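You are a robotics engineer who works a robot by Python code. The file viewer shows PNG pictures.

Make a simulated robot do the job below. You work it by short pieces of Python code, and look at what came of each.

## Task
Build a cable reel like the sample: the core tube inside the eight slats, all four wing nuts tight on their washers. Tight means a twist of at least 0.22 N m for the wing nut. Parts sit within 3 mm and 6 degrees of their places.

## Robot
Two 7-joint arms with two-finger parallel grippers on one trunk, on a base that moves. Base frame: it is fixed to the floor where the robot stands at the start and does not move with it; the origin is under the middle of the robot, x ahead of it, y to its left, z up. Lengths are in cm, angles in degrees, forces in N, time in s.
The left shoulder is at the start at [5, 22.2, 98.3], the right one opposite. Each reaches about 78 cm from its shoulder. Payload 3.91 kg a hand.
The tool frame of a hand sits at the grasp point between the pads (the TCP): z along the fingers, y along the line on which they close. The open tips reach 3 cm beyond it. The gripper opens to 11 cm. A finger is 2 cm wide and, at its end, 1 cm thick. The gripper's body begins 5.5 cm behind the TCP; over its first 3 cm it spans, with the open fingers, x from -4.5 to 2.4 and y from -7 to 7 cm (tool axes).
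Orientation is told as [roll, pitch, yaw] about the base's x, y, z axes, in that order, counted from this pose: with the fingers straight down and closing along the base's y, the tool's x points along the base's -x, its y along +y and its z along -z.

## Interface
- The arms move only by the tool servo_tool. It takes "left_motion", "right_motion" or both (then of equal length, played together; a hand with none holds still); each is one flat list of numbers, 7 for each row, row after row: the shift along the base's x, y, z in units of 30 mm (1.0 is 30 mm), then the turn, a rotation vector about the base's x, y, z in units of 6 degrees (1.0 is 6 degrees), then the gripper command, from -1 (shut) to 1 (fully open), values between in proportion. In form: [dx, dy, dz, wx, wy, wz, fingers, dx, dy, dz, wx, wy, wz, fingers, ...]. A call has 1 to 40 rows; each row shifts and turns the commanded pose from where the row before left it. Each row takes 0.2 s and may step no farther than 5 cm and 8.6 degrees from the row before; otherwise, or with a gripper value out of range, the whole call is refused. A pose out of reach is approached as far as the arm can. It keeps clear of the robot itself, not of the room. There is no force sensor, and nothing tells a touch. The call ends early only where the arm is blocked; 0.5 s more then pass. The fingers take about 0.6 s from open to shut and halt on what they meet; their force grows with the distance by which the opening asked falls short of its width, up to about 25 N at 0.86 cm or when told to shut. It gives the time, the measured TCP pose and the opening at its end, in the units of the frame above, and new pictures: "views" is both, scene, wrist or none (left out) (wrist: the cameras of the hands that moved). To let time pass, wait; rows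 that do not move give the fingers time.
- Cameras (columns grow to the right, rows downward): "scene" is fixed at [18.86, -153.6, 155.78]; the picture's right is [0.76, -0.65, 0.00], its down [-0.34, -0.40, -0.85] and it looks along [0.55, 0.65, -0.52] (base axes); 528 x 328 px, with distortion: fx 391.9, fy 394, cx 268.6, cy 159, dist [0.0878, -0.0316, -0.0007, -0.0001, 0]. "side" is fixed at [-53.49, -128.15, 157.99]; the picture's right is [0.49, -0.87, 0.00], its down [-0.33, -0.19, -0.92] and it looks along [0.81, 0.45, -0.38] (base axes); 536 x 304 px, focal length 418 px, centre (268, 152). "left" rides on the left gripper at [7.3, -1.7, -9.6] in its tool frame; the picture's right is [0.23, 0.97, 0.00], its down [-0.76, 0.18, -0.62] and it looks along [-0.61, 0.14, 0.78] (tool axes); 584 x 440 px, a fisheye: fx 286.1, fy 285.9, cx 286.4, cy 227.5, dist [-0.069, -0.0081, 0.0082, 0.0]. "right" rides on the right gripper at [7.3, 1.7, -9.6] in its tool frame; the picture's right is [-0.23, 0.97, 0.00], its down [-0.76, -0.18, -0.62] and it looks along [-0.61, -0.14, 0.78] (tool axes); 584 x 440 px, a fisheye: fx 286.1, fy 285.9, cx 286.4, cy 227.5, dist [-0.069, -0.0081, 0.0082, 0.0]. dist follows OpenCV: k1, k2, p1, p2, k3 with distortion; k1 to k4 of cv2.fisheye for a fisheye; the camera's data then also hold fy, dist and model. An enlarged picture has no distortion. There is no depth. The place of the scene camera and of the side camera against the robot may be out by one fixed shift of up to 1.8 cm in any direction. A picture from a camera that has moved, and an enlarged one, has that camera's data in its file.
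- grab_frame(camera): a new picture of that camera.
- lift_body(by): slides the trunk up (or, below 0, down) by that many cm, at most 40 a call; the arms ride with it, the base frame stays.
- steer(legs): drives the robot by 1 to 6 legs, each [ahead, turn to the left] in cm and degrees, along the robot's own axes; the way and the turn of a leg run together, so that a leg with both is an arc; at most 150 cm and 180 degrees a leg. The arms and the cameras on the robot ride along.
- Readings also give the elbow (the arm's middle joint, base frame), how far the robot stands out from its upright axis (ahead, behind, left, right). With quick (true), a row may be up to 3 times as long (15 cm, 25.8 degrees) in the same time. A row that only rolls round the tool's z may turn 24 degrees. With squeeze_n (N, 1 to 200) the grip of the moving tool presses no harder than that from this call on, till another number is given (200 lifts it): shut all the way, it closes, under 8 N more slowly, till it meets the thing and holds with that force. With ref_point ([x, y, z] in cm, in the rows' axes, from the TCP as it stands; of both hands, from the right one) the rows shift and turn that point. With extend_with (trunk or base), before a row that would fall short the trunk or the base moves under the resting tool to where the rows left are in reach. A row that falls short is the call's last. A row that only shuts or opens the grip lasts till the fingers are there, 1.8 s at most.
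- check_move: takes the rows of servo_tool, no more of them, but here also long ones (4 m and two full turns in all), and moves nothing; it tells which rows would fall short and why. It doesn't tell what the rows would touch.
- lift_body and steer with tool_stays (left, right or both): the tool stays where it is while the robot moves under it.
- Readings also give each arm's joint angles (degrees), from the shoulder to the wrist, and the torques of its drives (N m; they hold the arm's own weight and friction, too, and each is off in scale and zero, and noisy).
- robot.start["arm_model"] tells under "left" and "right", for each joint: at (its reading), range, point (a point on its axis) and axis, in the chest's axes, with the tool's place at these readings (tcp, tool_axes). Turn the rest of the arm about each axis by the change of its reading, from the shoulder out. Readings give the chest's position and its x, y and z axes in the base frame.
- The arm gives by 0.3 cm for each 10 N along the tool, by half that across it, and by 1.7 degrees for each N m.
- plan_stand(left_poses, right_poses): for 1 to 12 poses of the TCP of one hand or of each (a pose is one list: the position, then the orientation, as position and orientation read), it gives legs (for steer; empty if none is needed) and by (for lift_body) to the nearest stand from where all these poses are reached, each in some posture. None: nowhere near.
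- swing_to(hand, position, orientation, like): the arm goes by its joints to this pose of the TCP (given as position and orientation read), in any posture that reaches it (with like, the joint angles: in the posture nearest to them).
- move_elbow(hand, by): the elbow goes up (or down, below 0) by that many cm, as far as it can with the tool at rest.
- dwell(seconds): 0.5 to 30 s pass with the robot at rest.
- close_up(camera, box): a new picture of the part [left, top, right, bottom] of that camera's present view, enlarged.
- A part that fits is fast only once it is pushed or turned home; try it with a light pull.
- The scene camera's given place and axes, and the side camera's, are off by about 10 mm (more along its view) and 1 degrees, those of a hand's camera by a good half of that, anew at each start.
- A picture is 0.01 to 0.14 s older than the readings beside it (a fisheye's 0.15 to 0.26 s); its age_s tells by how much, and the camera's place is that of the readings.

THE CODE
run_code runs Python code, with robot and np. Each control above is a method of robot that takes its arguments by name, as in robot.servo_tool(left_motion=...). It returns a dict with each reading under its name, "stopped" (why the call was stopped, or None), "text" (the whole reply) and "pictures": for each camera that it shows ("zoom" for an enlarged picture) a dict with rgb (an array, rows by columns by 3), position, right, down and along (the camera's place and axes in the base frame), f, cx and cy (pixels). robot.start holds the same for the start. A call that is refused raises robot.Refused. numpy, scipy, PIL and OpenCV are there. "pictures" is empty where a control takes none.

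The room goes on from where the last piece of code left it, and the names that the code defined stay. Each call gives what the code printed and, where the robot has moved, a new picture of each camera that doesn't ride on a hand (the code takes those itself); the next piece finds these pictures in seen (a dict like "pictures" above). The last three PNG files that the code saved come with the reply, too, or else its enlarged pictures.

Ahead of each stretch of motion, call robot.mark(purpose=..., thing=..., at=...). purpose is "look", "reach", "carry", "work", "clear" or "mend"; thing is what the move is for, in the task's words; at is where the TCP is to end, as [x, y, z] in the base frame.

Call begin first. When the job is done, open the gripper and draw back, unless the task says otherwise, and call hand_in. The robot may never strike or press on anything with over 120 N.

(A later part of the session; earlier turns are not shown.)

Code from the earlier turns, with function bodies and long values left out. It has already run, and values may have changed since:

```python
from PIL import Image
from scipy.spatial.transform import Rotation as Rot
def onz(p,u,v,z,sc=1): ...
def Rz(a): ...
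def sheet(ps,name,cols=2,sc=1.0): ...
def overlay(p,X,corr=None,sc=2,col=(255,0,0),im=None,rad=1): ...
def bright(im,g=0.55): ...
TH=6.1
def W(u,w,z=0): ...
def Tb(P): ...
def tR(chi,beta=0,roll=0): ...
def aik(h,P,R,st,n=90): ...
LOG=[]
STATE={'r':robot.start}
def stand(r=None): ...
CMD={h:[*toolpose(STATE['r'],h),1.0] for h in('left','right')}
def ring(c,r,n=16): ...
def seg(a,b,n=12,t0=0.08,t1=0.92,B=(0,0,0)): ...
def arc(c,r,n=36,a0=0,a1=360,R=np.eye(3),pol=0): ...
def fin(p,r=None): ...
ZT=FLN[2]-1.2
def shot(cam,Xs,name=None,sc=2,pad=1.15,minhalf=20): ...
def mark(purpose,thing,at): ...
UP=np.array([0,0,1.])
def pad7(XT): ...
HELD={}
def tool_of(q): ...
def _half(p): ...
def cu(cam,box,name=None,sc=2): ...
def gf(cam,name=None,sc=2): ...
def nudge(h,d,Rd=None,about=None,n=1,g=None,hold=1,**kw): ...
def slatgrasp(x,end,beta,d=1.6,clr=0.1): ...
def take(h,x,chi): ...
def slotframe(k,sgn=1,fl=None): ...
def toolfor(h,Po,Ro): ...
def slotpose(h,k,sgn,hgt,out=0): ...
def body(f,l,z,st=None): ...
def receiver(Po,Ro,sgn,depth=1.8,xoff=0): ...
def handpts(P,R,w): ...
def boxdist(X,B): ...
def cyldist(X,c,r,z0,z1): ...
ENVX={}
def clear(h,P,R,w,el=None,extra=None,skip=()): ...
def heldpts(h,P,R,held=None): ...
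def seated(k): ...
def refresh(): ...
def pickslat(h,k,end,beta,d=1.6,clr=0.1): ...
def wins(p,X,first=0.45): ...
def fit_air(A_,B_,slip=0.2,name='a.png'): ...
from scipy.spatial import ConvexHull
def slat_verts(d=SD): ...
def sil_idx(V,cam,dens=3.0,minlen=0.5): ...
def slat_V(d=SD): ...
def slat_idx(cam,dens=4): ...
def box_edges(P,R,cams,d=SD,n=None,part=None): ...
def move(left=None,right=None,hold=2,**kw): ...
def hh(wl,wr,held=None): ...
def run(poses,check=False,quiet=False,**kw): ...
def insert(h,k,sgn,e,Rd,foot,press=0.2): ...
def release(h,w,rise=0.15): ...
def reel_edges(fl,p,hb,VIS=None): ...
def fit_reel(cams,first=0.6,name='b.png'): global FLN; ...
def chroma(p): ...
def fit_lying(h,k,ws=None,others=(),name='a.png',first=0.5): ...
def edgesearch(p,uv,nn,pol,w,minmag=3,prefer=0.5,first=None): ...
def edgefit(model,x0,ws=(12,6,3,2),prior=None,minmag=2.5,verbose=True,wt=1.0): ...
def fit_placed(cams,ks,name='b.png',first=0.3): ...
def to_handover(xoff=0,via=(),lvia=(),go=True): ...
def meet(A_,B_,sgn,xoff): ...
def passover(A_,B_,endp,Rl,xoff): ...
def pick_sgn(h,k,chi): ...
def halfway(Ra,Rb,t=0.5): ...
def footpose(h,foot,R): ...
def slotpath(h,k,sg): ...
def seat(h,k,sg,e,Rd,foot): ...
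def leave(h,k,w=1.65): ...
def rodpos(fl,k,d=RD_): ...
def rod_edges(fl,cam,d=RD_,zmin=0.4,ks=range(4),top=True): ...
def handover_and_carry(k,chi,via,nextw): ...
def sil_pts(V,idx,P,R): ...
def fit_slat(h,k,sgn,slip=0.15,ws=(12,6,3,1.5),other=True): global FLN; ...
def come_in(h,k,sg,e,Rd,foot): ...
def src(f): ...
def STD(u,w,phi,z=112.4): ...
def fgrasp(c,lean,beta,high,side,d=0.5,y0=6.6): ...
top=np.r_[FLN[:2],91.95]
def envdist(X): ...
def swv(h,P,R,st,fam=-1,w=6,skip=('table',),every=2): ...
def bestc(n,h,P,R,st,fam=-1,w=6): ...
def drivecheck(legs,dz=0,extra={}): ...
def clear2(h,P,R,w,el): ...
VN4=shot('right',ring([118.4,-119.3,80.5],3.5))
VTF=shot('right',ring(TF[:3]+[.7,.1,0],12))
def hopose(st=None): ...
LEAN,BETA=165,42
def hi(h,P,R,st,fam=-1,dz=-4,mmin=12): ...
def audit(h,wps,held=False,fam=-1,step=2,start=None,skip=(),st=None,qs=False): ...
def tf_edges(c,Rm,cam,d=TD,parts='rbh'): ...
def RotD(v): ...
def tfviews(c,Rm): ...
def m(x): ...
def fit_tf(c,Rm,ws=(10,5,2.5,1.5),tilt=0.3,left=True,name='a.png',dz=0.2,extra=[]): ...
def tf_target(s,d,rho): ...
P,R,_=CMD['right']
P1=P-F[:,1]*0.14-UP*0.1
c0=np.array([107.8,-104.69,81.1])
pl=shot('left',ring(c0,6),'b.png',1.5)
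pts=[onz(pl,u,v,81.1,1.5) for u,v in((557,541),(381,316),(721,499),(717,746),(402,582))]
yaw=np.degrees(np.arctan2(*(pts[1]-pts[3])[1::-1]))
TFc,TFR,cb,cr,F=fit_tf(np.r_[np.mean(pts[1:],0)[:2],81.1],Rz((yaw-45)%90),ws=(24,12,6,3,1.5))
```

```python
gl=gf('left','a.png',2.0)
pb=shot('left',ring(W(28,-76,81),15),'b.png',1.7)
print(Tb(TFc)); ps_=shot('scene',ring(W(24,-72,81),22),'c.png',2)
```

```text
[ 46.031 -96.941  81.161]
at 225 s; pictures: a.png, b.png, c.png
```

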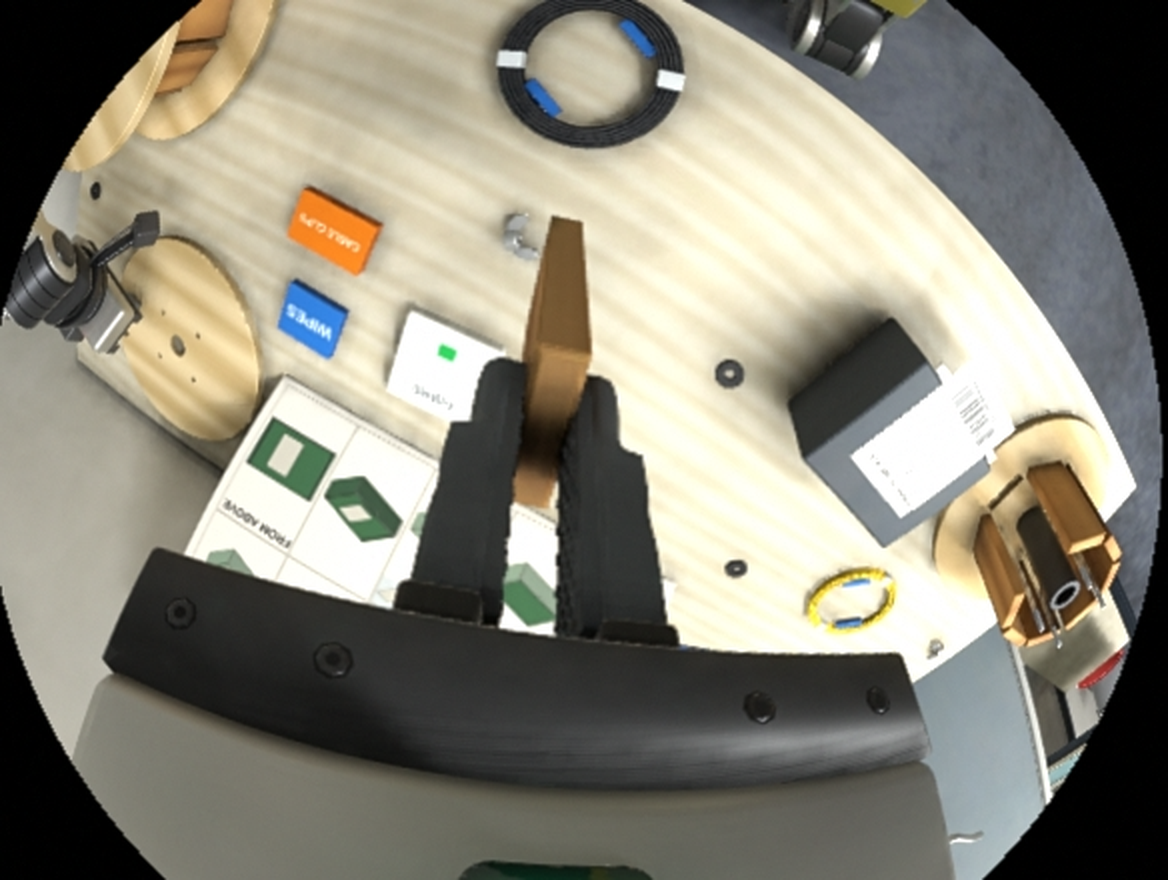

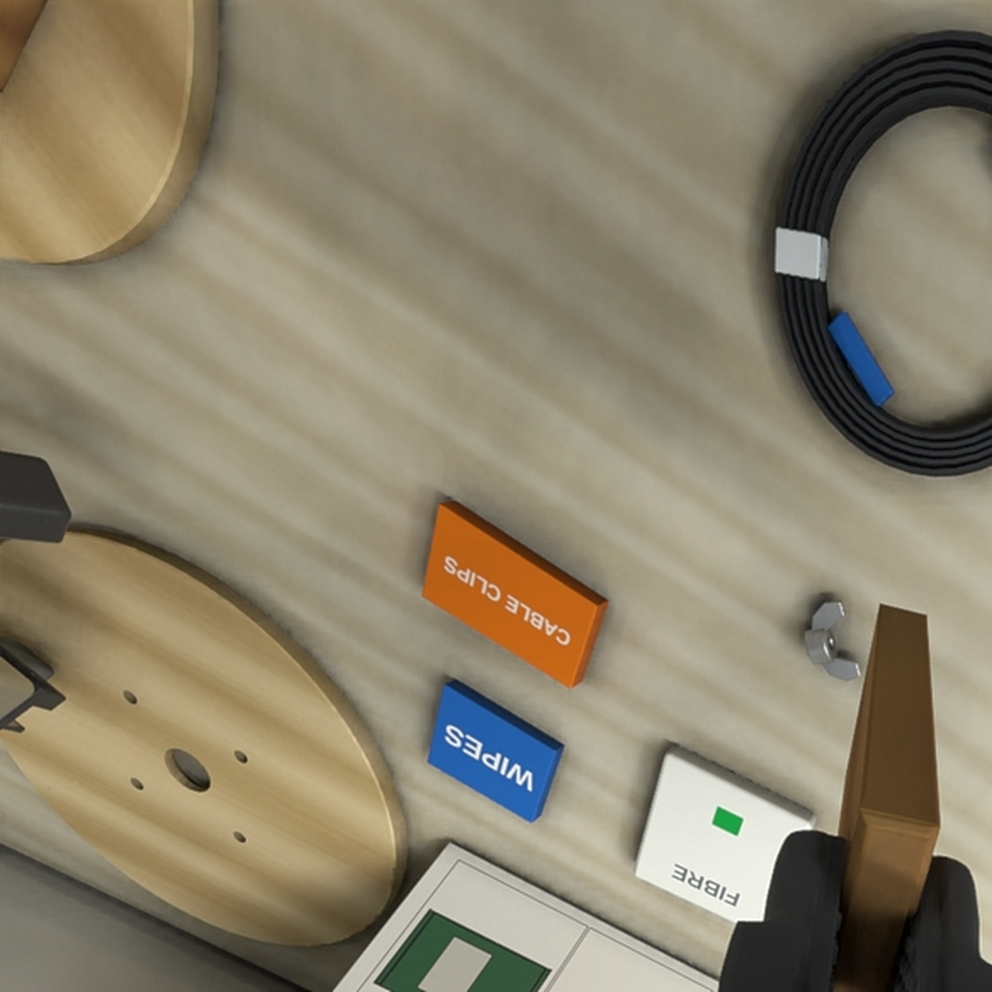

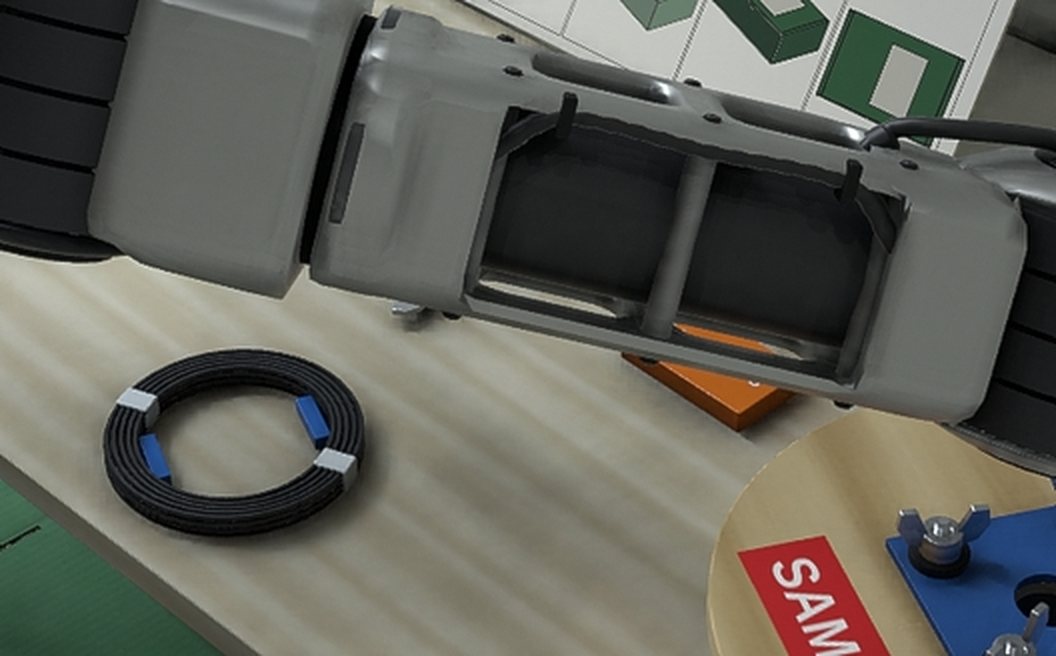

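```python
f=lambda u,v,z,p=pb,sc=1.7: Tb(onz(p,u,v,z,sc))[:2].round(1)
print('clips',[f(u,v,ZT+1.2) for u,v in((441,502),(599,604),(573,688),(422,597))],'foot',f(608,601,ZT))
print('wipes',[f(u,v,ZT+1.2) for u,v in((447,683),(557,749),(535,822),(428,763))],'foot',f(564,746,ZT))
print('fibre',[f(u,v,ZT+1.2) for u,v in((665,752),(812,822),(636,875))],f(672,743,ZT))
print('sign',f(450,842,ZT),f(715,988,ZT))
print('coil',[f(u,v,ZT+.8) for u,v in((776,260),(940,474),(950,32))])
print('N3',f(825,645,ZT+.7)); print('sample',[f(u,v,ZT) for u,v in((218,40),(170,200),(60,263))])
g_=fin(gl); print('W3',f(729,373,ZT+.4,g_,2),'W2',f(736,568,ZT+.4,g_,2),'coil',f(590,68,ZT+.8,g_,2),'W4',f(96,190,ZT+.4,g_,2))
print(HELD['left'])
```

```text
clips [array([ 24. , -84.9]), array([ 24.3, -77.5]), array([ 28.8, -77.7]), array([ 28.6, -85.2])] foot [ 24.6 -77.6]
wipes [array([ 32.1, -83.5]), array([ 32.4, -77.7]), array([ 37.2, -77.8]), array([ 37.2, -83.8])] foot [ 32.8 -77.8]
fibre [array([ 29.4, -72.7]), array([ 28.7, -64.8]), array([ 37.2, -71.9])] [ 29.4 -72.8]
sign [ 42.6 -82.6] [ 43.1 -65.4]
coil [array([  9.8, -75. ]), array([ 12.5, -66.7]), array([  2.4, -72.2])]
N3 [ 20.7 -67.9]
sample [array([ 13.9, -95.2]), array([ 19.6, -97.2]), array([  24.1, -101.9])]
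W3 [ 21.2 -50.2] W2 [ 36.8 -37. ] coil [  7.6 -69.4] W4 [  34.1 -116.6]
(array([ 0.144, -0.   ,  6.598]), array([[ 0.002,  1.   ,  0.   ],
       [ 0.   ,  0.   , -1.   ],
       [-1.   ,  0.002,  0.   ]]))
at 225 s; pictures: none, as the robot has not moved
```

```python
def tbox(u0,u1,w0,w1,h): return (W((u0+u1)/2,(w0+w1)/2,ZT+h/2),Rz(TH),np.array([(u1-u0)/2,(w1-w0)/2,h/2]))
SMALL=[tbox(24,28.9,-85.3,-77.5,1.4),tbox(32,37.3,-83.9,-77.6,1.4),tbox(28.7,37.3,-72.8,-64,1.5)]
ENVX['small']=lambda X:np.min([boxdist(X,b) for b in SMALL],0)
ENVX['coil']=lambda X:cyldist(X,W(7.6,-69.4,80),6.3,79,81.5)
def pinch(c,Rm,az,r=10.8,up=1):
    b=Rm@Rz(az)[:,0]; y=Rm[:,2]*up; z=-b; return c-Rm[:,2]*0.6+b*r,np.c_[np.cross(y,z),y,z]
def tipped(c,Rm,A,th,pull=0):
    a=Rz(A)[:,0]; piv=c-UP*1.2-a*11.9; D=Rot.from_rotvec(np.cross(a,UP)*np.radians(th)).as_matrix()
    return lambda P,R:(D@(P-piv)+piv+a*pull,D@R)
def tfpts(c,Rm): return np.concatenate([arc(c-Rm[:,2]*z,r,36,R=Rm)[0] for z in(0,1.2) for r in(12,8)])
def hgap(a,b,wa,wb):
    X1,r1=handpts(*a,wa); X2,r2=handpts(*b,wb); return round(float((np.linalg.norm(X1[:,None]-X2[None],axis=2)-r1[:,None]-r2[None]).min()),1)
def ev(h,P,R,st,w,fam=-1,skip=('table',)):
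    o=hi(h,P,R,st,fam)
    return 'no' if o is None else '%d %s %s'%(o[0],clear(h,P,R,w,o[2],skip=skip),o[1].round().astype(int))
st=stand(); yaw0=np.degrees(np.arctan2(TFR[1,0],TFR[0,0])); TFR=Rz(yaw0)
for A in(150,160,170):
  for beta in(38,):
    Pr,Rr=fgrasp(TFc,A+90,beta,0,-1); print('A',A,'start',ev('right',Pr,Rr,st,11))
    for th,pull in((28,10),(28,14)):
        T=tipped(TFc,TFR,A,th,pull); c1,R1=T(TFc,TFR); D=envdist(tfpts(c1,R1)); print(' th',th,pull,'end',ev('right',*T(Pr,Rr),st,11),{k:round(v.min(),1) for k,v in D.items() if v.min()<6})
        for dB in(-25,-40):
            Pl,Rl_=pinch(c1,R1,A+dB-yaw0); print('    B',A+dB,ev('left',Pl,Rl_,st,4,skip=()),'|',ev('left',Pl,Rl_,st,4,1),'gap',hgap((Pl,Rl_),T(Pr,Rr),5,11))
```

```text
A 150 start 22 (3.9, 'sample') [  77   62 -111   65  142  -34  -68]
 th 28 10 end 27 (3.1, 'sample') [ 70  67 -86  69 136 -63 -46] {'table': np.float64(0.0), 'sign': np.float64(-1.0)}
    B 125 no | no gap 3.2
    B 110 no | no gap 6.2
 th 28 14 end 29 (1.9, 'sample') [ 70  72 -88  82 134 -56 -40] {'table': np.float64(0.0), 'sign': np.float64(-1.2), 'sample': np.float64(5.2), 'small': np.float64(5.3)}
    B 125 8 (5.2, 'small') [  73  -14 -106   46  153  -16 -151] | 7 (5.2, 'small') [  76  -15 -113   46   -8   15   18] gap 3.2
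    B 110 no | no gap 6.2
A 160 start 13 (4.3, 'sample') [  77   60 -113   57  150  -45  -85]
 th 28 10 end 24 (3.0, 'sample') [ 73  65 -90  61 139 -74 -57] {'table': np.float64(0.0), 'sign': np.float64(-0.2), 'sample': np.float64(5.6)}
    B 135 no | no gap 3.2
    B 120 no | no gap 6.2
 th 28 14 end 29 (1.1, 'sample') [ 66  72 -82  76 135 -68 -51] {'table': np.float64(0.0), 'sign': np.float64(0.6), 'sample': np.float64(3.4), 'small': np.float64(4.2)}
    B 135 6 (5.3, 'small') [  78  -16 -115   59    7   -8   10] | 8 (5.3, 'small') [  74  -15 -109   59 -154    9  164] gap 3.2
    B 120 4 (4.2, 'small') [  67  -18  -99   34  159  -27 -161] | 3 (4.2, 'small') [  72  -19 -113   34    3   26    8] gap 6.2
A 170 start 12 (4.6, 'sample') [  74   56 -108   45  151  -57  -96]
 th 28 10 end 23 (3.9, 'sample') [ 76  61 -95  51 141 -85 -69] {'table': np.float64(0.0), 'sign': np.float64(1.2), 'sample': np.float64(4.8), 'small': np.float64(5.5)}
    B 145 no | no gap 3.2
    B 130 no | no gap 6.2
 th 28 14 end 27 (1.2, 'sample') [ 71  70 -88  68 137 -79 -63] {'table': np.float64(0.0), 'sign': np.float64(2.2), 'sample': np.float64(1.9), 'small': np.float64(3.7)}
    B 145 0 (5.8, 'small') [  77  -22 -116   62    7  -25   16] | no gap 3.2
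    B 130 5 (4.0, 'small') [  73  -17 -113   51 -125   -3  140] | 5 (4.0, 'small') [  73  -17 -113   51   55    3  -40] gap 6.2
at 225 s; pictures: none, as the robot has not moved
```

```python
def tipped(c,Rm,A,th,cend=None):
    a=Rz(A)[:,0]; piv=c-UP*1.2-a*11.9; D=Rot.from_rotvec(np.cross(a,UP)*np.radians(th)).as_matrix(); sh=np.zeros(3)
    if cend is not None: sh[:2]=np.array(cend)[:2]-(D@(c-piv)+piv)[:2]
    return lambda P,R:(D@(P-piv)+piv+sh,D@R)
def sc_(h,P,R,st,w,fams=(-1,)):
    b=(-9,-9,None)
    for f_ in fams:
        o=hi(h,P,R,st,f_,mmin=20)
        if o is not None and o[0]>b[0]: b=(int(o[0]),clear(h,P,R,w,o[2],skip=('table',))[0],o[1].round().astype(int))
    return b
res=[]
for phi in(15,5,-5,-15):
  for z in(110,117.5):
    st=STD(-22.8,-67.7,phi,z)
    for A in(125,135,145,155,165):
      for beta in(35,45):
        Pr,Rr=fgrasp(TFc,A+90,beta,0,-1); s0=sc_('right',Pr,Rr,st,11)
        if s0[0]<5 or s0[1]<1.5: continue
        T=tipped(TFc,TFR,A,28,W(34.5,-95,80)); c1,R1=T(TFc,TFR); s1=sc_('right',*T(Pr,Rr),st,11)
        for dB in(-15,-25,-35):
            Pl,Rl_=pinch(c1,R1,A+dB-yaw0); s2=sc_('left',Pl,Rl_,st,4,(-1,1)); g_=hgap((Pl,Rl_),T(Pr,Rr),5,11)
            res.append((min(s0[0],s1[0],s2[0]),phi,z,A,beta,dB,g_,s0,s1,s2))
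res.sort(key=lambda a:-a[0])
for r_ in [a for a in res if a[6]>1][:22]: print(r_)
```

```text
(25, -5, 117.5, 125, 45, -15, 1.4, (26, 2.0, array([  81,   27, -121,   52,  136,  -15,  -37])), (35, -2.3, array([ 78,  53, -99,  84, 128, -30, -20])), (25, 5.9, array([  84,    3, -122,   57,   18,   18,   -6])))
(25, -15, 110, 125, 35, -15, 1.4, (25, 1.8, array([  84,    7, -107,   31,  118,  -43,  -28])), (48, -0.2, array([ 81,  33, -83,  68, 115, -59, -10])), (50, 5.9, array([ 81,  27, -96,  80, -69,  17,  68])))
(25, -15, 110, 125, 35, -25, 3.2, (25, 1.8, array([  84,    7, -107,   31,  118,  -43,  -28])), (48, -0.2, array([ 81,  33, -83,  68, 115, -59, -10])), (45, 2.7, array([  83,   23, -101,   65,  -24,   31,   26])))
(25, -15, 110, 125, 35, -35, 5.2, (25, 1.8, array([  84,    7, -107,   31,  118,  -43,  -28])), (48, -0.2, array([ 81,  33, -83,  68, 115, -59, -10])), (34, -1.0, array([  84,   13, -109,   40,   -4,   54,   11])))
(23, -5, 117.5, 125, 35, -15, 1.4, (23, 2.6, array([  83,   21, -123,   45,  130,  -27,  -27])), (38, -0.2, array([ 81,  48, -98,  77, 125, -44, -16])), (25, 5.9, array([  84,    3, -122,   57,   18,   18,   -6])))
(23, -5, 117.5, 135, 35, -15, 1.4, (23, 2.5, array([  81,   22, -121,   42,  140,  -33,  -48])), (30, -0.2, array([ 81,  46, -99,  70, 133, -53, -31])), (28, 5.8, array([  84,    6, -118,   70,  128,    2, -115])))
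(22, -5, 117.5, 145, 35, -15, 1.4, (22, 3.5, array([  78,   22, -113,   34,  142,  -44,  -64])), (26, -0.1, array([  82,   43, -100,   62,  138,  -63,  -43])), (28, 5.8, array([  84,    5, -117,   78,    0,  -19,   17])))
(22, -5, 117.5, 145, 35, -25, 3.2, (22, 3.5, array([  78,   22, -113,   34,  142,  -44,  -64])), (26, -0.1, array([  82,   43, -100,   62,  138,  -63,  -43])), (24, 5.3, array([  85,    5, -122,   69,   93,    7,  -73])))
(21, -5, 117.5, 135, 35, -25, 3.2, (23, 2.5, array([  81,   22, -121,   42,  140,  -33,  -48])), (30, -0.2, array([ 81,  46, -99,  70, 133, -53, -31])), (21, 5.4, array([  85,    2, -126,   56,   31,   22,  -12])))
(21, -5, 117.5, 145, 35, -35, 5.2, (22, 3.5, array([  78,   22, -113,   34,  142,  -44,  -64])), (26, -0.1, array([  82,   43, -100,   62,  138,  -63,  -43])), (21, 4.7, array([  66,    7,  -89,   54,  141,  -25, -150])))
(19, -5, 117.5, 125, 35, -25, 3.2, (23, 2.6, array([  83,   21, -123,   45,  130,  -27,  -27])), (38, -0.2, array([ 81,  48, -98,  77, 125, -44, -16])), (19, 2.7, array([  75,   -3, -110,   31,   -5,   44,    6])))
(19, -5, 117.5, 125, 45, -25, 3.2, (26, 2.0, array([  81,   27, -121,   52,  136,  -15,  -37])), (35, -2.3, array([ 78,  53, -99,  84, 128, -30, -20])), (19, 2.7, array([  75,   -3, -110,   31,   -5,   44,    6])))
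(19, -15, 110, 135, 35, -15, 1.4, (19, 1.6, array([  84,    6, -112,   26,  134,  -48,  -48])), (45, -0.2, array([ 80,  30, -79,  60, 118, -69, -23])), (46, 5.8, array([  83,   27, -100,   90,   49,  -17,  -43])))
(19, -15, 110, 135, 35, -25, 3.2, (19, 1.6, array([  84,    6, -112,   26,  134,  -48,  -48])), (45, -0.2, array([ 80,  30, -79,  60, 118, -69, -23])), (45, 5.4, array([  83,   27, -101,   79,  -51,   14,   56])))
(19, -15, 110, 135, 35, -35, 5.2, (19, 1.6, array([  84,    6, -112,   26,  134,  -48,  -48])), (45, -0.2, array([ 80,  30, -79,  60, 118, -69, -23])), (45, 2.4, array([  82,   23, -102,   64,  -17,   32,   22])))
(18, 5, 117.5, 155, 35, -25, 3.2, (19, 4.1, array([  79,   42, -114,   48,  144,  -45,  -74])), (27, 0.5, array([ 79,  58, -96,  67, 136, -70, -50])), (18, 5.3, array([  70,   -4,  -99,   65, -144,   13,  144])))
(18, -5, 117.5, 135, 35, -35, 5.2, (23, 2.5, array([  81,   22, -121,   42,  140,  -33,  -48])), (30, -0.2, array([ 81,  46, -99,  70, 133, -53, -31])), (18, 2.4, array([  74,   -4, -110,   27,   -1,   48,    6])))
(17, 5, 117.5, 145, 35, -15, 1.4, (24, 3.7, array([  82,   43, -118,   55,  140,  -35,  -58])), (30, -0.1, array([ 78,  61, -95,  75, 134, -60, -40])), (17, 5.8, array([  72,   -5, -102,   65, -144,   15,  144])))
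(16, 5, 117.5, 135, 35, -15, 1.4, (30, 2.5, array([  82,   43, -116,   60,  124,  -28,  -35])), (35, -0.2, array([ 76,  64, -93,  82, 128, -51, -27])), (16, 5.8, array([  77,   -7, -109,   55,  141,  -10, -138])))
(16, 5, 117.5, 135, 45, -15, 1.4, (25, 1.6, array([  77,   47, -112,   63,  138,  -19,  -53])), (28, -2.3, array([ 71,  68, -91,  87, 135, -39, -34])), (16, 5.8, array([  77,   -7, -109,   55,  141,  -10, -138])))
(16, 5, 117.5, 145, 35, -25, 3.2, (24, 3.7, array([  82,   43, -118,   55,  140,  -35,  -58])), (30, -0.1, array([ 78,  61, -95,  75, 134, -60, -40])), (16, 5.3, array([  74,   -6, -106,   54,  147,  -11, -144])))
(16, 5, 117.5, 165, 35, -35, 5.2, (21, 4.0, array([  75,   38, -105,   36,  142,  -58,  -87])), (26, 1.6, array([ 80,  53, -97,  59, 137, -80, -60])), (16, 4.4, array([  76,   -6, -113,   64,  -18,   -9,   35])))
at 225 s; pictures: none, as the robot has not moved
```

```python
gr=fin(gf('right')); ps_=shot('scene',[W(0,-121,80),W(60,-121,80),W(30,-128,70),W(30,-105,80)],'a.png',2); pd_=shot('side',[W(0,-121,80),W(60,-121,80),W(0,-130,60),W(0,-100,95)],'b.png',2)
# table edge from the stored hand-camera close-up
Image.fromarray(VTF['rgb']).resize((1168,1168)).save('c.png')
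print('right cam edge',[Tb(onz(gr,u,v,ZT,1.6)).round(2) for u,v in((20,352),(120,360),(220,367),(320,374),(390,379))])
for p in(ps_,pd_,VTF):
    m=lambda x:[(p,*pad7(seg(W(30 if p is VTF else 12,x[0],ZT),W(58,x[0]+x[1],ZT),40)),None)]
    x,sd,_=edgefit(m,[-121,0],(16,8,4,2),prior=lambda x:[x[1]/.5]); print(p['cam'],x)
```

```text
right cam edge [array([  32.18, -122.56,   79.91]), array([  38.82, -122.33,   79.91]), array([  45.69, -122.1 ,   79.91]), array([  54.15, -122.03,   79.91]), array([  62.34, -122.14,   79.91])]
edges ['39/39/40 m0.03']
scene [-122.361   -0.015]
edges ['40/40/40 m0.09']
side [-122.114    0.197]
edges ['40/40/40 m0.02']
right [-121.965    0.078]
at 225 s; pictures: a.png, b.png, c.png
```

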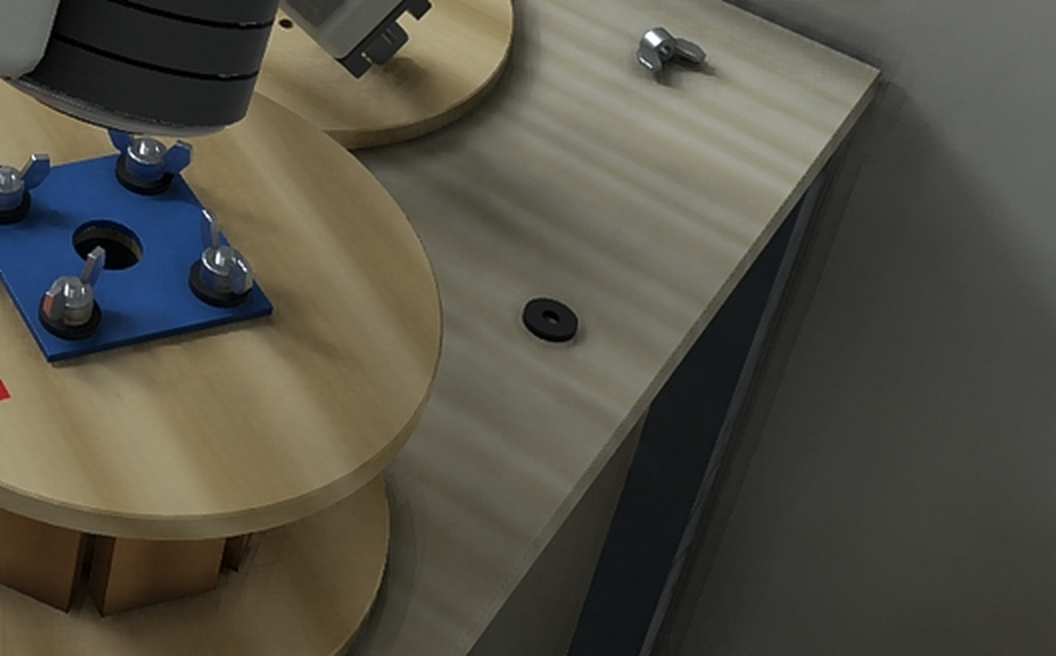

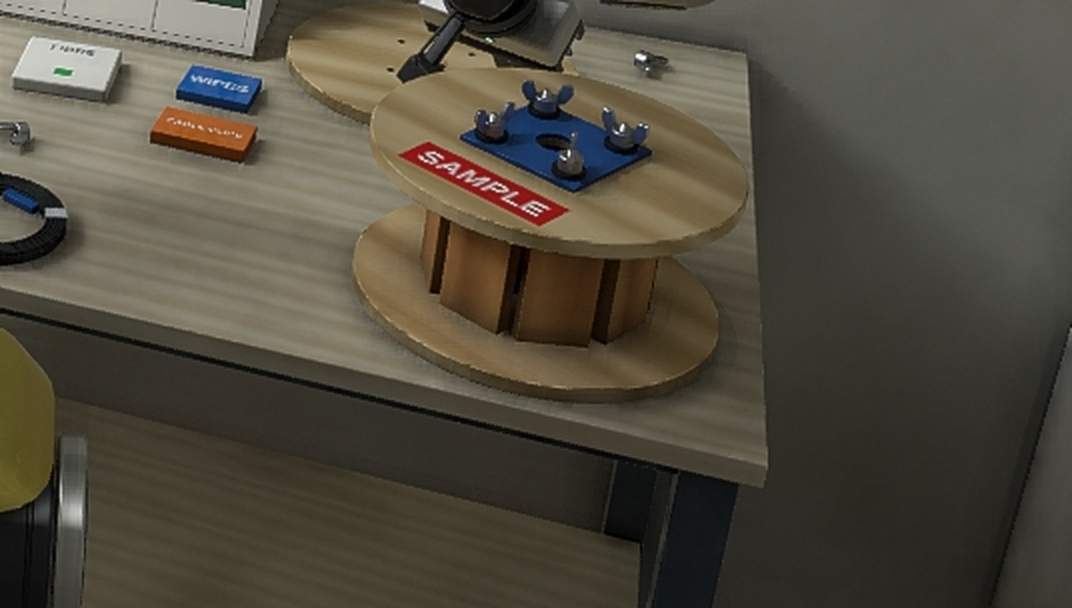

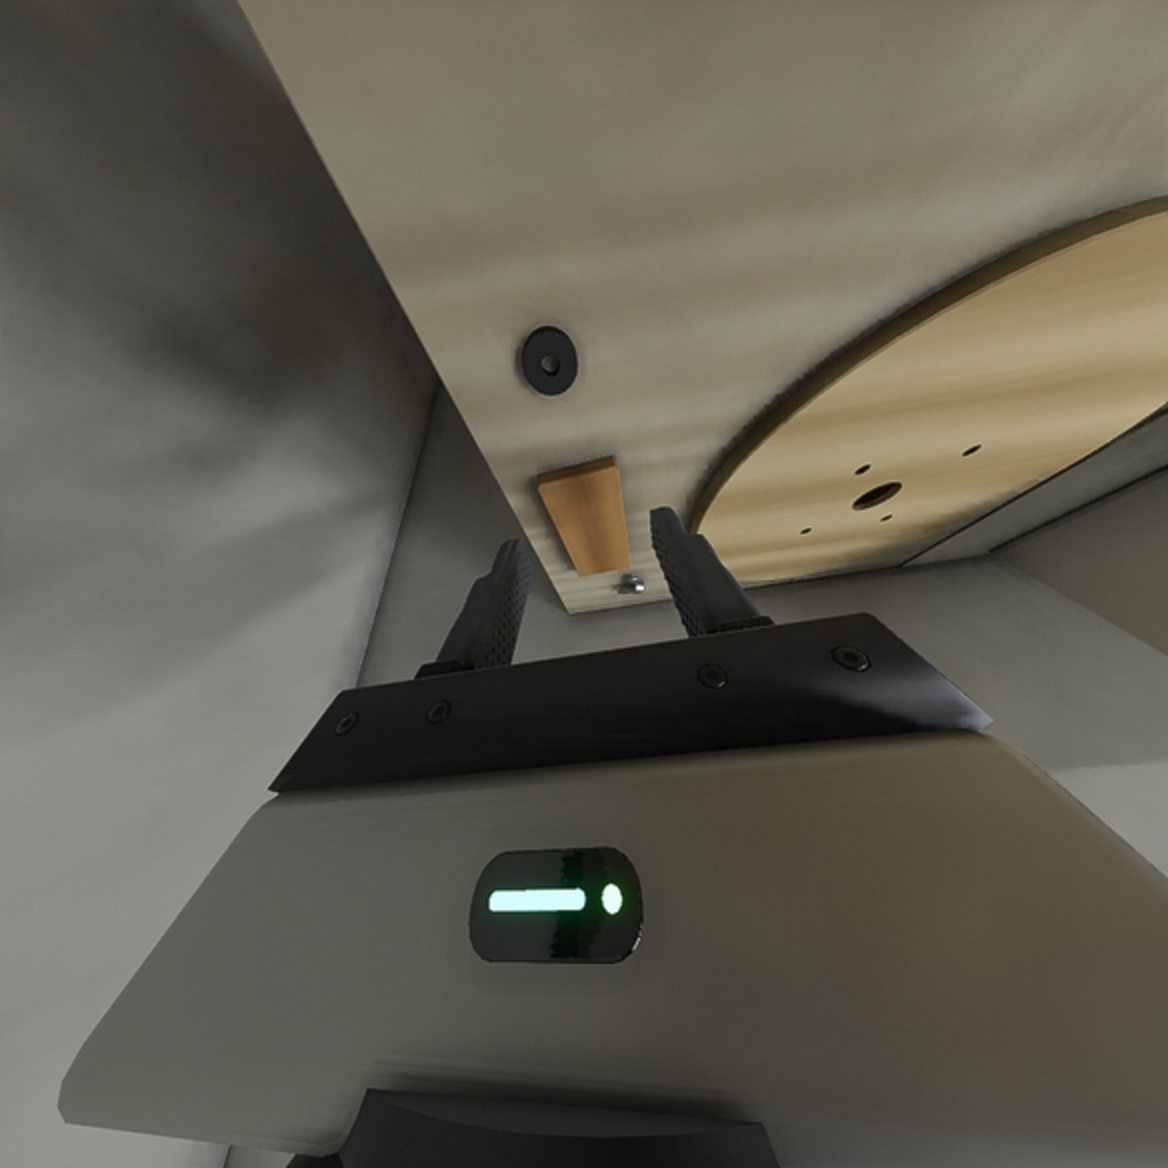

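```python
_env2=envdist
def envdist(X):
    D=_env2(X); D['table']=np.minimum(boxdist(X,(W(30.5,-61,ZT-1.3),Rz(TH),np.array([30.5,61,1.3]))),boxdist(X,(W(30.5,-61,ZT-30),Rz(TH),np.array([27.5,58,29])))); D['rwall']=Tb(X)[:,1]+151; return D
def epinch(c,psi,az,r=10.8):
    """table-frame angles; tool +y down, camera to the right"""
    z=Rz(psi+TH)[:,0]; y=-UP; return np.r_[(np.array(c)+Rz(az+TH)[:,0]*r)[:2],c[2]-0.6],np.c_[np.cross(y,z),y,z]
CE=W(34.5,-119.2,81.15)
for psi,az in((15,215),(25,215),(35,218),(25,222),(45,225)):
    P,R=epinch(CE,psi,az); X,r_=handpts(P,R,3.5); D=envdist(X)
    print('psi',psi,'az',az,Tb(P).round(1),'tip corner',Tb(P+R@[-1,0,3]).round(1),'r',np.linalg.norm((P+R@[0,0,3]-CE)[:2]).round(1),'hand: table %.1f sample %.1f'%((D['table']-r_).min(),(D['sample']-r_).min()))
    for phi,z in((15,108),(15,103),(0,103),(15,97)):
        st=STD(-22.9,-67.6,phi,z); L=[]
        o=aik('right',P-R[:,2]*3,R,st)
        if o is None: print('   ',phi,z,'no'); continue
        Q,m,el,wr=o
        for i in np.where((m>8)&(Q[:,5]<0)&(Q[:,1]<125))[0][::3]:
            F_=wr+(el[i]-wr)*np.linspace(0,1,8)[:,None]; D=envdist(F_); c_=min((D[k]-np.linspace(5.5,7,8)).min() for k in('table','sample')); L.append((min(m[i],c_*8),int(m[i]),round(c_,1),Q[i].round().astype(int),Tb(el[i]).round()))
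        print('   ',phi,z,max(L,key=lambda a:a[0])[1:] if L else 'none',len(L))
```

```text
psi 15 az 215 [  25.7 -125.4   80.6] tip corner [  28.3 -123.7   80.6] r 8.0 hand: table 0.4 sample 4.0
    15 108 (30, np.float64(2.3), array([ -36,   83,  -34,   54, -106,  -76,  123]), array([  -6., -117.,  103.])) 7
    15 103 (36, np.float64(2.4), array([  24,   95, -100,   65,  -98,  -78,  121]), array([  -5., -117.,  104.])) 4
    0 103 (39, np.float64(2.4), array([  49,   83,  -95,   63, -124,  -57,  127]), array([ -14., -119.,   99.])) 4
    15 97 (41, np.float64(2.3), array([  24,  106,  -95,   74, -102,  -74,  124]), array([  -7., -117.,  103.])) 16
psi 25 az 215 [  25.7 -125.4   80.6] tip corner [  27.9 -123.2   80.6] r 7.9 hand: table 1.4 sample 5.2
    15 108 (23, np.float64(2.3), array([ -21,   71,  -24,   33, -141,  -80,  141]), array([  -7., -115.,   98.])) 10
    15 103 (17, np.float64(2.1), array([ -48,   88,  -24,   48, -111,  -85,  133]), array([  -5., -117.,  100.])) 3
    0 103 (31, np.float64(3.8), array([  63,   76, -115,   46, -128,  -72,  138]), array([ -10., -118.,   98.])) 3
    15 97 (36, np.float64(3.6), array([  45,  101, -108,   59, -118,  -79,  136]), array([  -8., -117.,   99.])) 11
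psi 35 az 218 [  26.  -125.8   80.6] tip corner [  27.9 -123.3   80.6] r 7.8 hand: table 1.6 sample 7.0
    15 108 no
    15 103 no
    0 103 no
    15 97 (15, np.float64(2.2), array([ -50,   82,    8,   35, -144,  -88,  152]), array([  -6., -117.,   93.])) 4
psi 25 az 222 [  26.5 -126.4   80.6] tip corner [  28.8 -124.3   80.6] r 8.0 hand: table 2.4 sample 6.4
    15 108 (10, np.float64(-0.2), array([  -7,   67,  -25,   20, -154,  -84,  148]), array([  -5., -114.,   95.])) 19
    15 103 (23, np.float64(3.2), array([ -43,   77,   -1,   41, -140,  -77,  143]), array([  -8., -117.,   97.])) 6
    0 103 (29, np.float64(3.5), array([  57,   73, -107,   38, -131,  -74,  142]), array([  -9., -118.,   97.])) 8
    15 97 (26, np.float64(3.7), array([  64,   99, -121,   54, -125,  -77,  140]), array([  -8., -117.,   97.])) 11
psi 45 az 225 [  26.9 -126.8   80.6] tip corner [  28.3 -124.    80.6] r 7.8 hand: table 2.3 sample 9.4
    15 108 no
    15 103 no
    0 103 no
    15 97 no
at 225 s; pictures: none, as the robot has not moved
```

```python
pn=shot('scene',ring([117.8,-119.3,80.6],2.6),minhalf=8); pn2=shot('side',ring([117.8,-119.3,80.6],2.6),minhalf=8); pn3=shot('right',ring([118.4,-119.3,80.6],2.6),minhalf=12)
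n3=shot('left',ring(W(20.7,-67.9,80.6),2.2),minhalf=10)
sheet([pn,pn2,VN4,n3],'a.png',cols=2,sc=1.1)
N4=np.array([118.4,-119.3,ZT+0.1])
for phi,z in((15,117.5),(15,112),(15,107),(30,117.5),(30,112)):
    st=STD(-22.9,-67.6,phi,z); print(phi,z)
    for lean in(150,170,190):
        for b in(45,55):
            R=tR(lean,b); P=N4-R@[1,0,3]; L=swv('right',P,R,st,w=4)
            if L:
                m,c,q,el=max(L,key=lambda a:min(a[0],a[1][0]*8)); print('   lean',lean,b,int(m),c,q.round().astype(int),Tb(el).round())
```

```text
15 117.5
15 112
   lean 150 55 17 (2.3, 'sample') [  75   20  121   24 -136  -14   31] [ 16. -92. 104.]
   lean 170 55 14 (1.5, 'sample') [ 79  24 132  31 -57 -20 -73] [ 16. -94. 106.]
15 107
   lean 150 45 10 (2.4, 'sample') [  84   26  135   16 -147  -31   24] [ 16. -95. 103.]
   lean 150 55 27 (2.9, 'sample') [  84   15  120   38 -114  -14    5] [ 17. -89. 103.]
   lean 170 45 19 (2.4, 'sample') [ 86  27 128  26 -97 -31 -34] [ 16. -95. 104.]
   lean 170 55 17 (1.7, 'sample') [ 89  21 130  42 -59 -24 -75] [ 17. -93. 105.]
   lean 190 55 4 (-0.7, 'sample') [ 85  35 143  25 -74 -38 -83] [ 15. -99. 103.]
30 117.5
   lean 150 45 17 (2.3, 'sample') [ 40  50  -8  24  17 -38  38] [ 16. -97. 104.]
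   lean 150 55 29 (4.0, 'wall') [  62   62 -110   36   40  -26  102] [  17. -100.  110.]
   lean 170 45 18 (2.6, 'sample') [ 41  62 -50  25  82 -24   5] [  15. -101.  107.]
   lean 170 55 24 (2.9, 'sample') [ 64  36 123  37 -25 -29 -82] [ 19. -91. 106.]
30 112
   lean 150 45 34 (3.8, 'wall') [  75   68 -111   40   69  -33   66] [  16. -102.  108.]
   lean 150 55 32 (4.0, 'wall') [ 75  26 115  50 -53 -17 -44] [ 21. -85. 104.]
   lean 170 45 34 (4.5, 'wall') [ 75  36 113  41 -53 -39 -57] [ 21. -90. 105.]
   lean 170 55 25 (3.5, 'sample') [ 77  34 121  50 -32 -35 -85] [ 21. -88. 106.]
   lean 190 45 15 (2.9, 'sample') [ 71  51 126  21 -60 -47 -72] [ 19. -97. 105.]
   lean 190 55 13 (1.7, 'sample') [ 74  48 134  34 -46 -48 -95] [ 19. -95. 106.]
at 225 s; pictures: a.png
```

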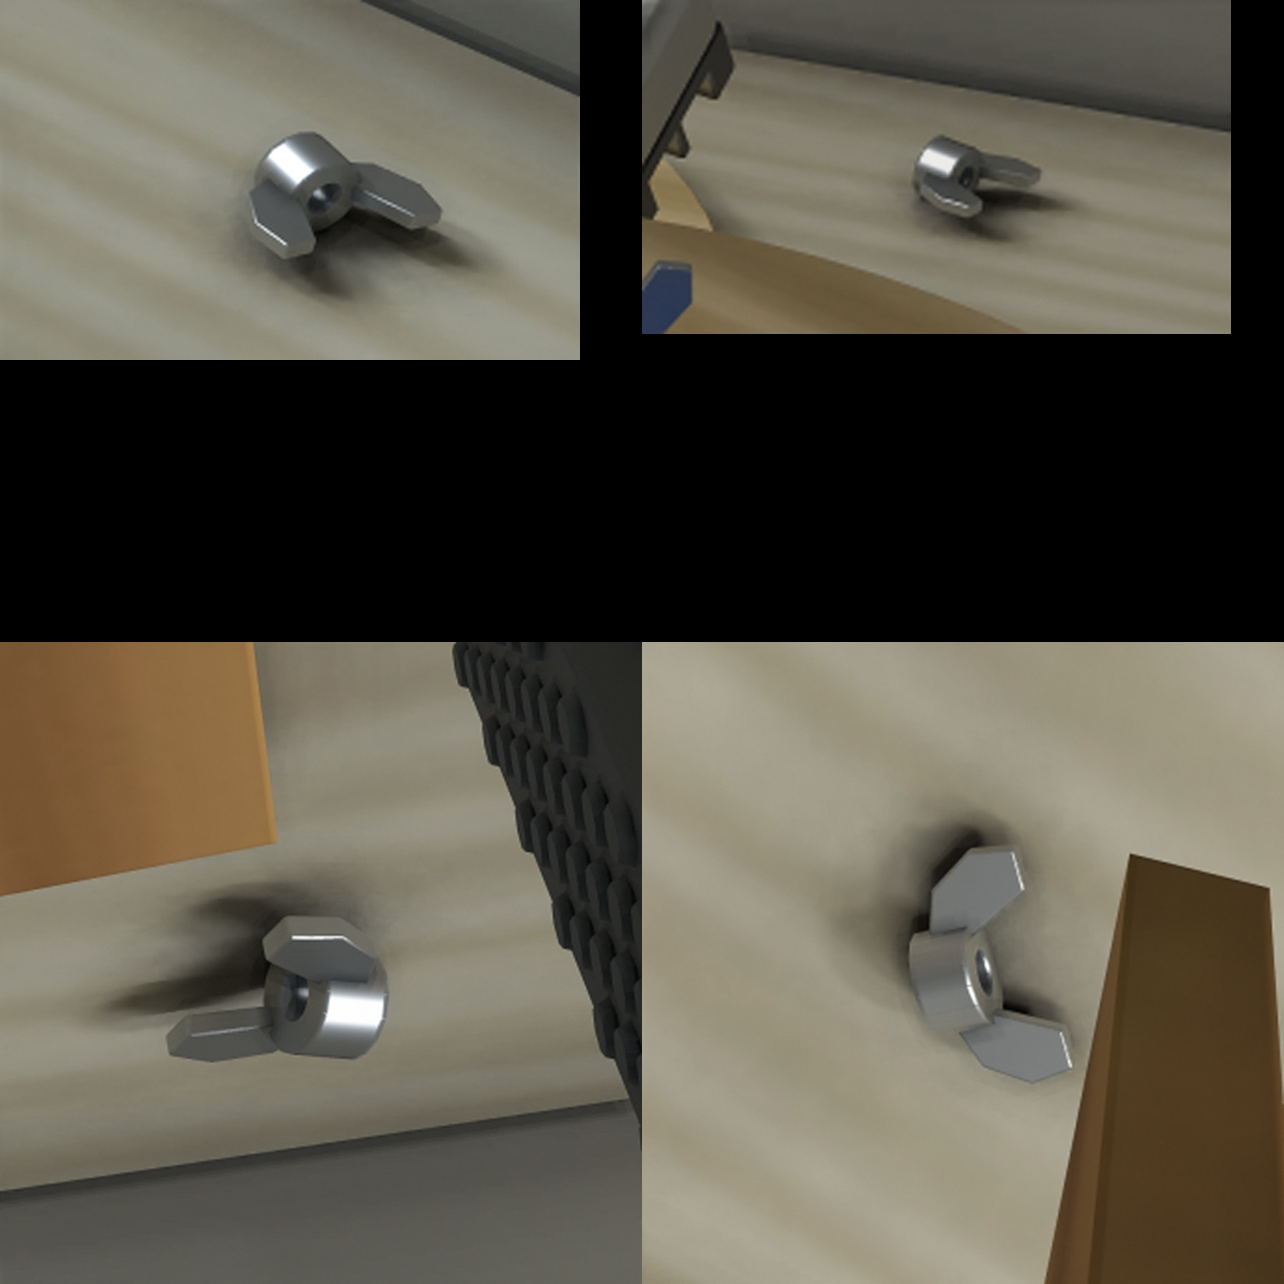

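```python
Image.fromarray(bright(n3['rgb'],0.9)).resize((1168,1168),Image.LANCZOS).save('a.png')
pw=shot('left',ring(W(21.2,-50.2,80.2),1.4),'b.png',1.5,minhalf=8)
```

```text
at 225 s; pictures: a.png, b.png
```

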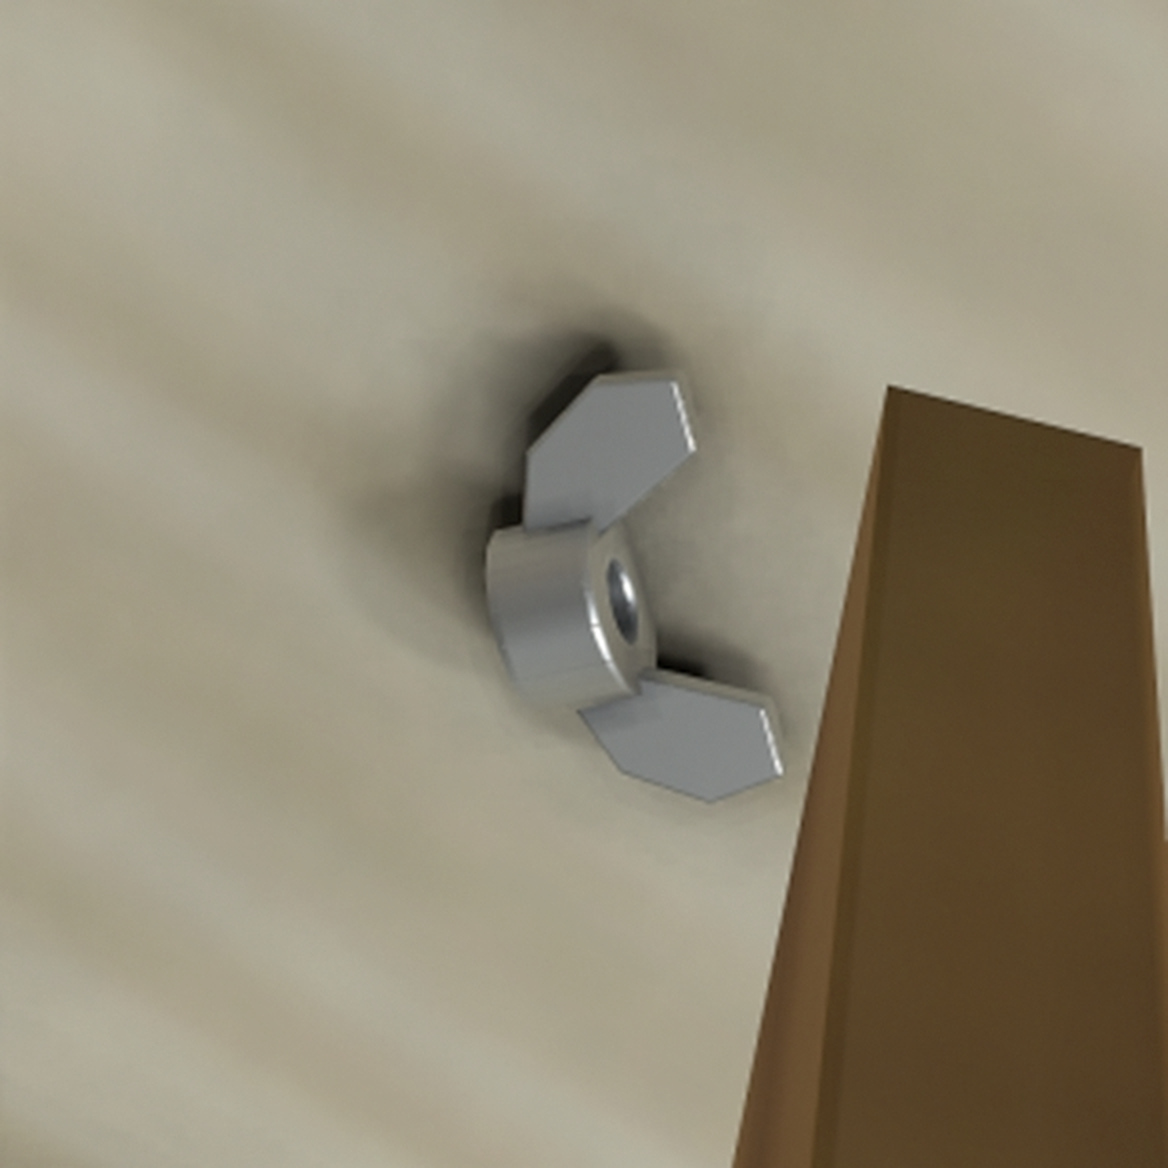

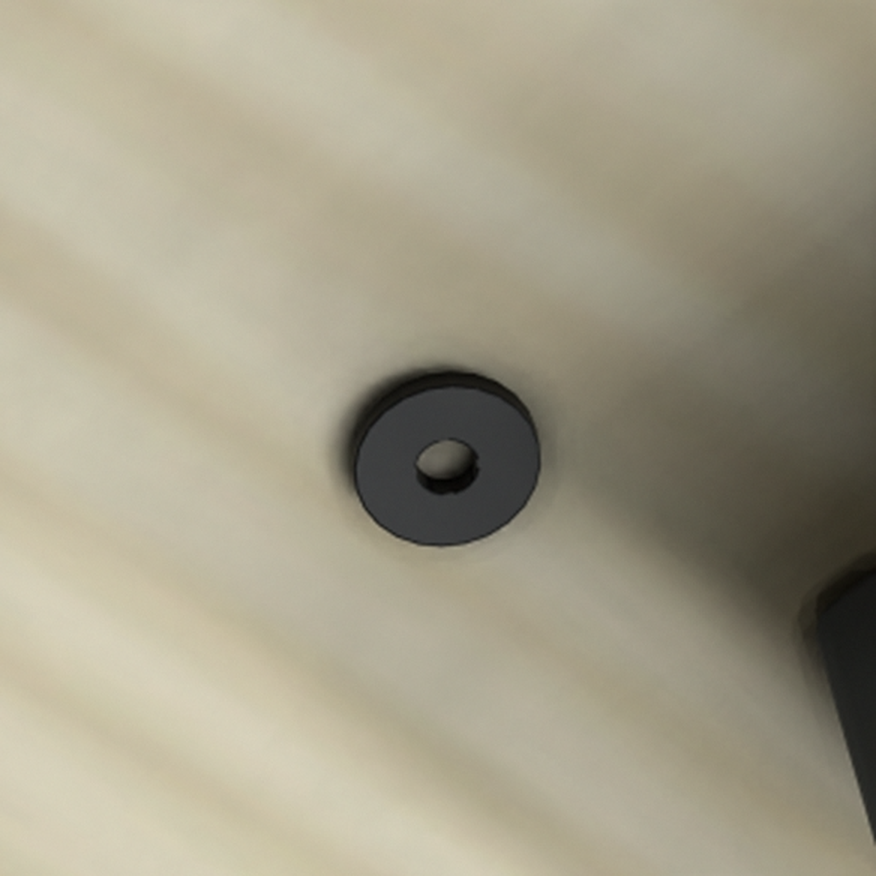

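```python
A_=np.array([onz(n3,u,v,ZT+0.92,2) for u,v in((524,527),(528,455),(600,378),(674,377),(697,450),(600,532))]); B_=np.array([onz(n3,u,v,ZT+0.92,2) for u,v in((578,710),(620,770),(711,802),(783,776),(762,710),(645,680))])
ex=(A_-B_).mean(0); ex/=np.linalg.norm(ex); ez=np.cross(UP,ex); mid=(A_+B_)/2
if (mid[3]-mid[0])@ez<0: ez=-ez
print('r',((A_-B_)@ex/2).round(2),'z',((mid-mid[0])@ez).round(2),'asym',((A_-B_)@ez).round(2),'axis az',np.degrees(np.arctan2(ez[1],ez[0])))
ND=dict(r=0.75,h=1.0,t=0.3,ch=0.08,rb=0.28,W=np.c_[(A_-B_)@ex/2,(mid-mid[0])@ez+0.33])
def nut_solids(d=None):
    d=d or ND; Wg=d['W']
    hub=np.concatenate([arc([0,0,z],r,24)[0] for z,r in((0,d['r']-d['ch']),(d['ch'],d['r']),(d['h']-d['ch'],d['r']),(d['h'],d['r']-d['ch']))])
    return [hub]+[np.array([[s*r,y*d['t']/2,z] for y in(-1,1) for r,z in Wg]) for s in(1,-1)]
def inhull(eqs,cam,X,m=0.02):
    """True where the segment cam->X passes through the convex solid (shrunk by m)"""
    a=eqs[:,:3]@cam+eqs[:,3]+m; b=X@eqs[:,:3].T+eqs[:,3]+m; den=a[None]-b
    with np.errstate(divide='ignore',invalid='ignore'): t=a[None]/den
    t0=np.where(den>1e-9,t,-np.inf).max(1); t1=np.where(den<-1e-9,t,np.inf).min(1)
    return (np.maximum(t0,0)<np.minimum(t1,1))
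def nut_idx(cl,d=None):
    """silhouette samples of the nut as seen from cl (nut frame); kept fixed during a fit"""
    S=nut_solids(d); Hs=[ConvexHull(V) for V in S]; out=[]
    for j,(V,H_) in enumerate(zip(S,Hs)):
        fr=H_.equations[:,:3]@cl+H_.equations[:,3]>0
        for i,s in enumerate(H_.simplices):
            if not fr[i]: continue
            for k_,nb in enumerate(H_.neighbors[i]):
                if not fr[nb]:
                    a,b=[s[q] for q in range(3) if q!=k_]; l=np.linalg.norm(V[a]-V[b])
                    if l>0.15:
                        for t in (np.linspace(0.2,0.8,max(2,int(l*9))) if l>0.25 else [0.5]): out.append((j,a,b,t))
    o=np.array(out); idx=(o[:,0].astype(int),o[:,1].astype(int),o[:,2].astype(int),o[:,3:4]); X,_=nut_pts(idx,np.zeros(3),np.eye(3),d); keep=np.ones(len(X),bool)
    for j,H_ in enumerate(Hs):
        far=cl+(X-cl)*1.6
        keep&=~(inhull(H_.equations,cl,far,-0.03)&(idx[0]!=j))
    return tuple(a[keep] for a in idx)
def nut_pts(idx,P,R,d=None):
    S=nut_solids(d); j,a,b,t=idx; A=np.array([S[q][i] for q,i in zip(j,a)]); B=np.array([S[q][i] for q,i in zip(j,b)]); D=B-A; X=A+D*t; D/=np.linalg.norm(D,axis=1)[:,None]
    return P+X@R.T,np.c_[D@R.T,np.zeros((len(X),3)),np.ones(len(X))]
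def lying(x,d=None):
    """x=(px,py,az[,dz,roll,pitch]): hub bottom centre, azimuth of the axis (toward the wings)"""
    d=d or ND; x=np.r_[x,np.zeros(6-len(x))]; z=Rz(x[2])[:,0]; R=np.c_[np.cross(UP,z),UP,z]@RotD([x[5],0,x[4]])
    return np.array([x[0],x[1],ZT+d['r']+x[3]]),R
NP={'N3':np.r_[(mid[0]-ez*0.33)[:2],np.degrees(np.arctan2(ez[1],ez[0]))]}
a_,b_=onz(pn,290,243,ZT+.9,1.1),onz(pn,435,213,ZT+.9,1.1); sp=(b_-a_); az=np.degrees(np.arctan2(sp[1],sp[0]))-90; NP['N4']=np.r_[((a_+b_)/2-Rz(az)[:,0]*1.9)[:2],az]; print(NP)
ims=[]
for p,k,off in((n3,'N3',0),(pn,'N4',0),(VN4,'N4',np.array([.7,.1,0]))):
    P,R=lying(NP[k]+off); ims.append(overlay(p,nut_pts(nut_idx(R.T@(p['position']-P)),P,R)[0],None,1))
sheet(ims,'a.png',cols=3,sc=0.9)
```

```text
r [0.74 1.27 1.69 1.59 1.03 0.6 ] z [0.   0.21 0.94 1.57 1.57 0.63] asym [-0.01 -0.02  0.05 -0.02  0.03 -0.03] axis az 138.5056902161368
{'N3': array([ 80.272, -77.99 , 138.506]), 'N4': array([ 118.139, -118.943, -114.281])}
at 225 s; pictures: a.png
```

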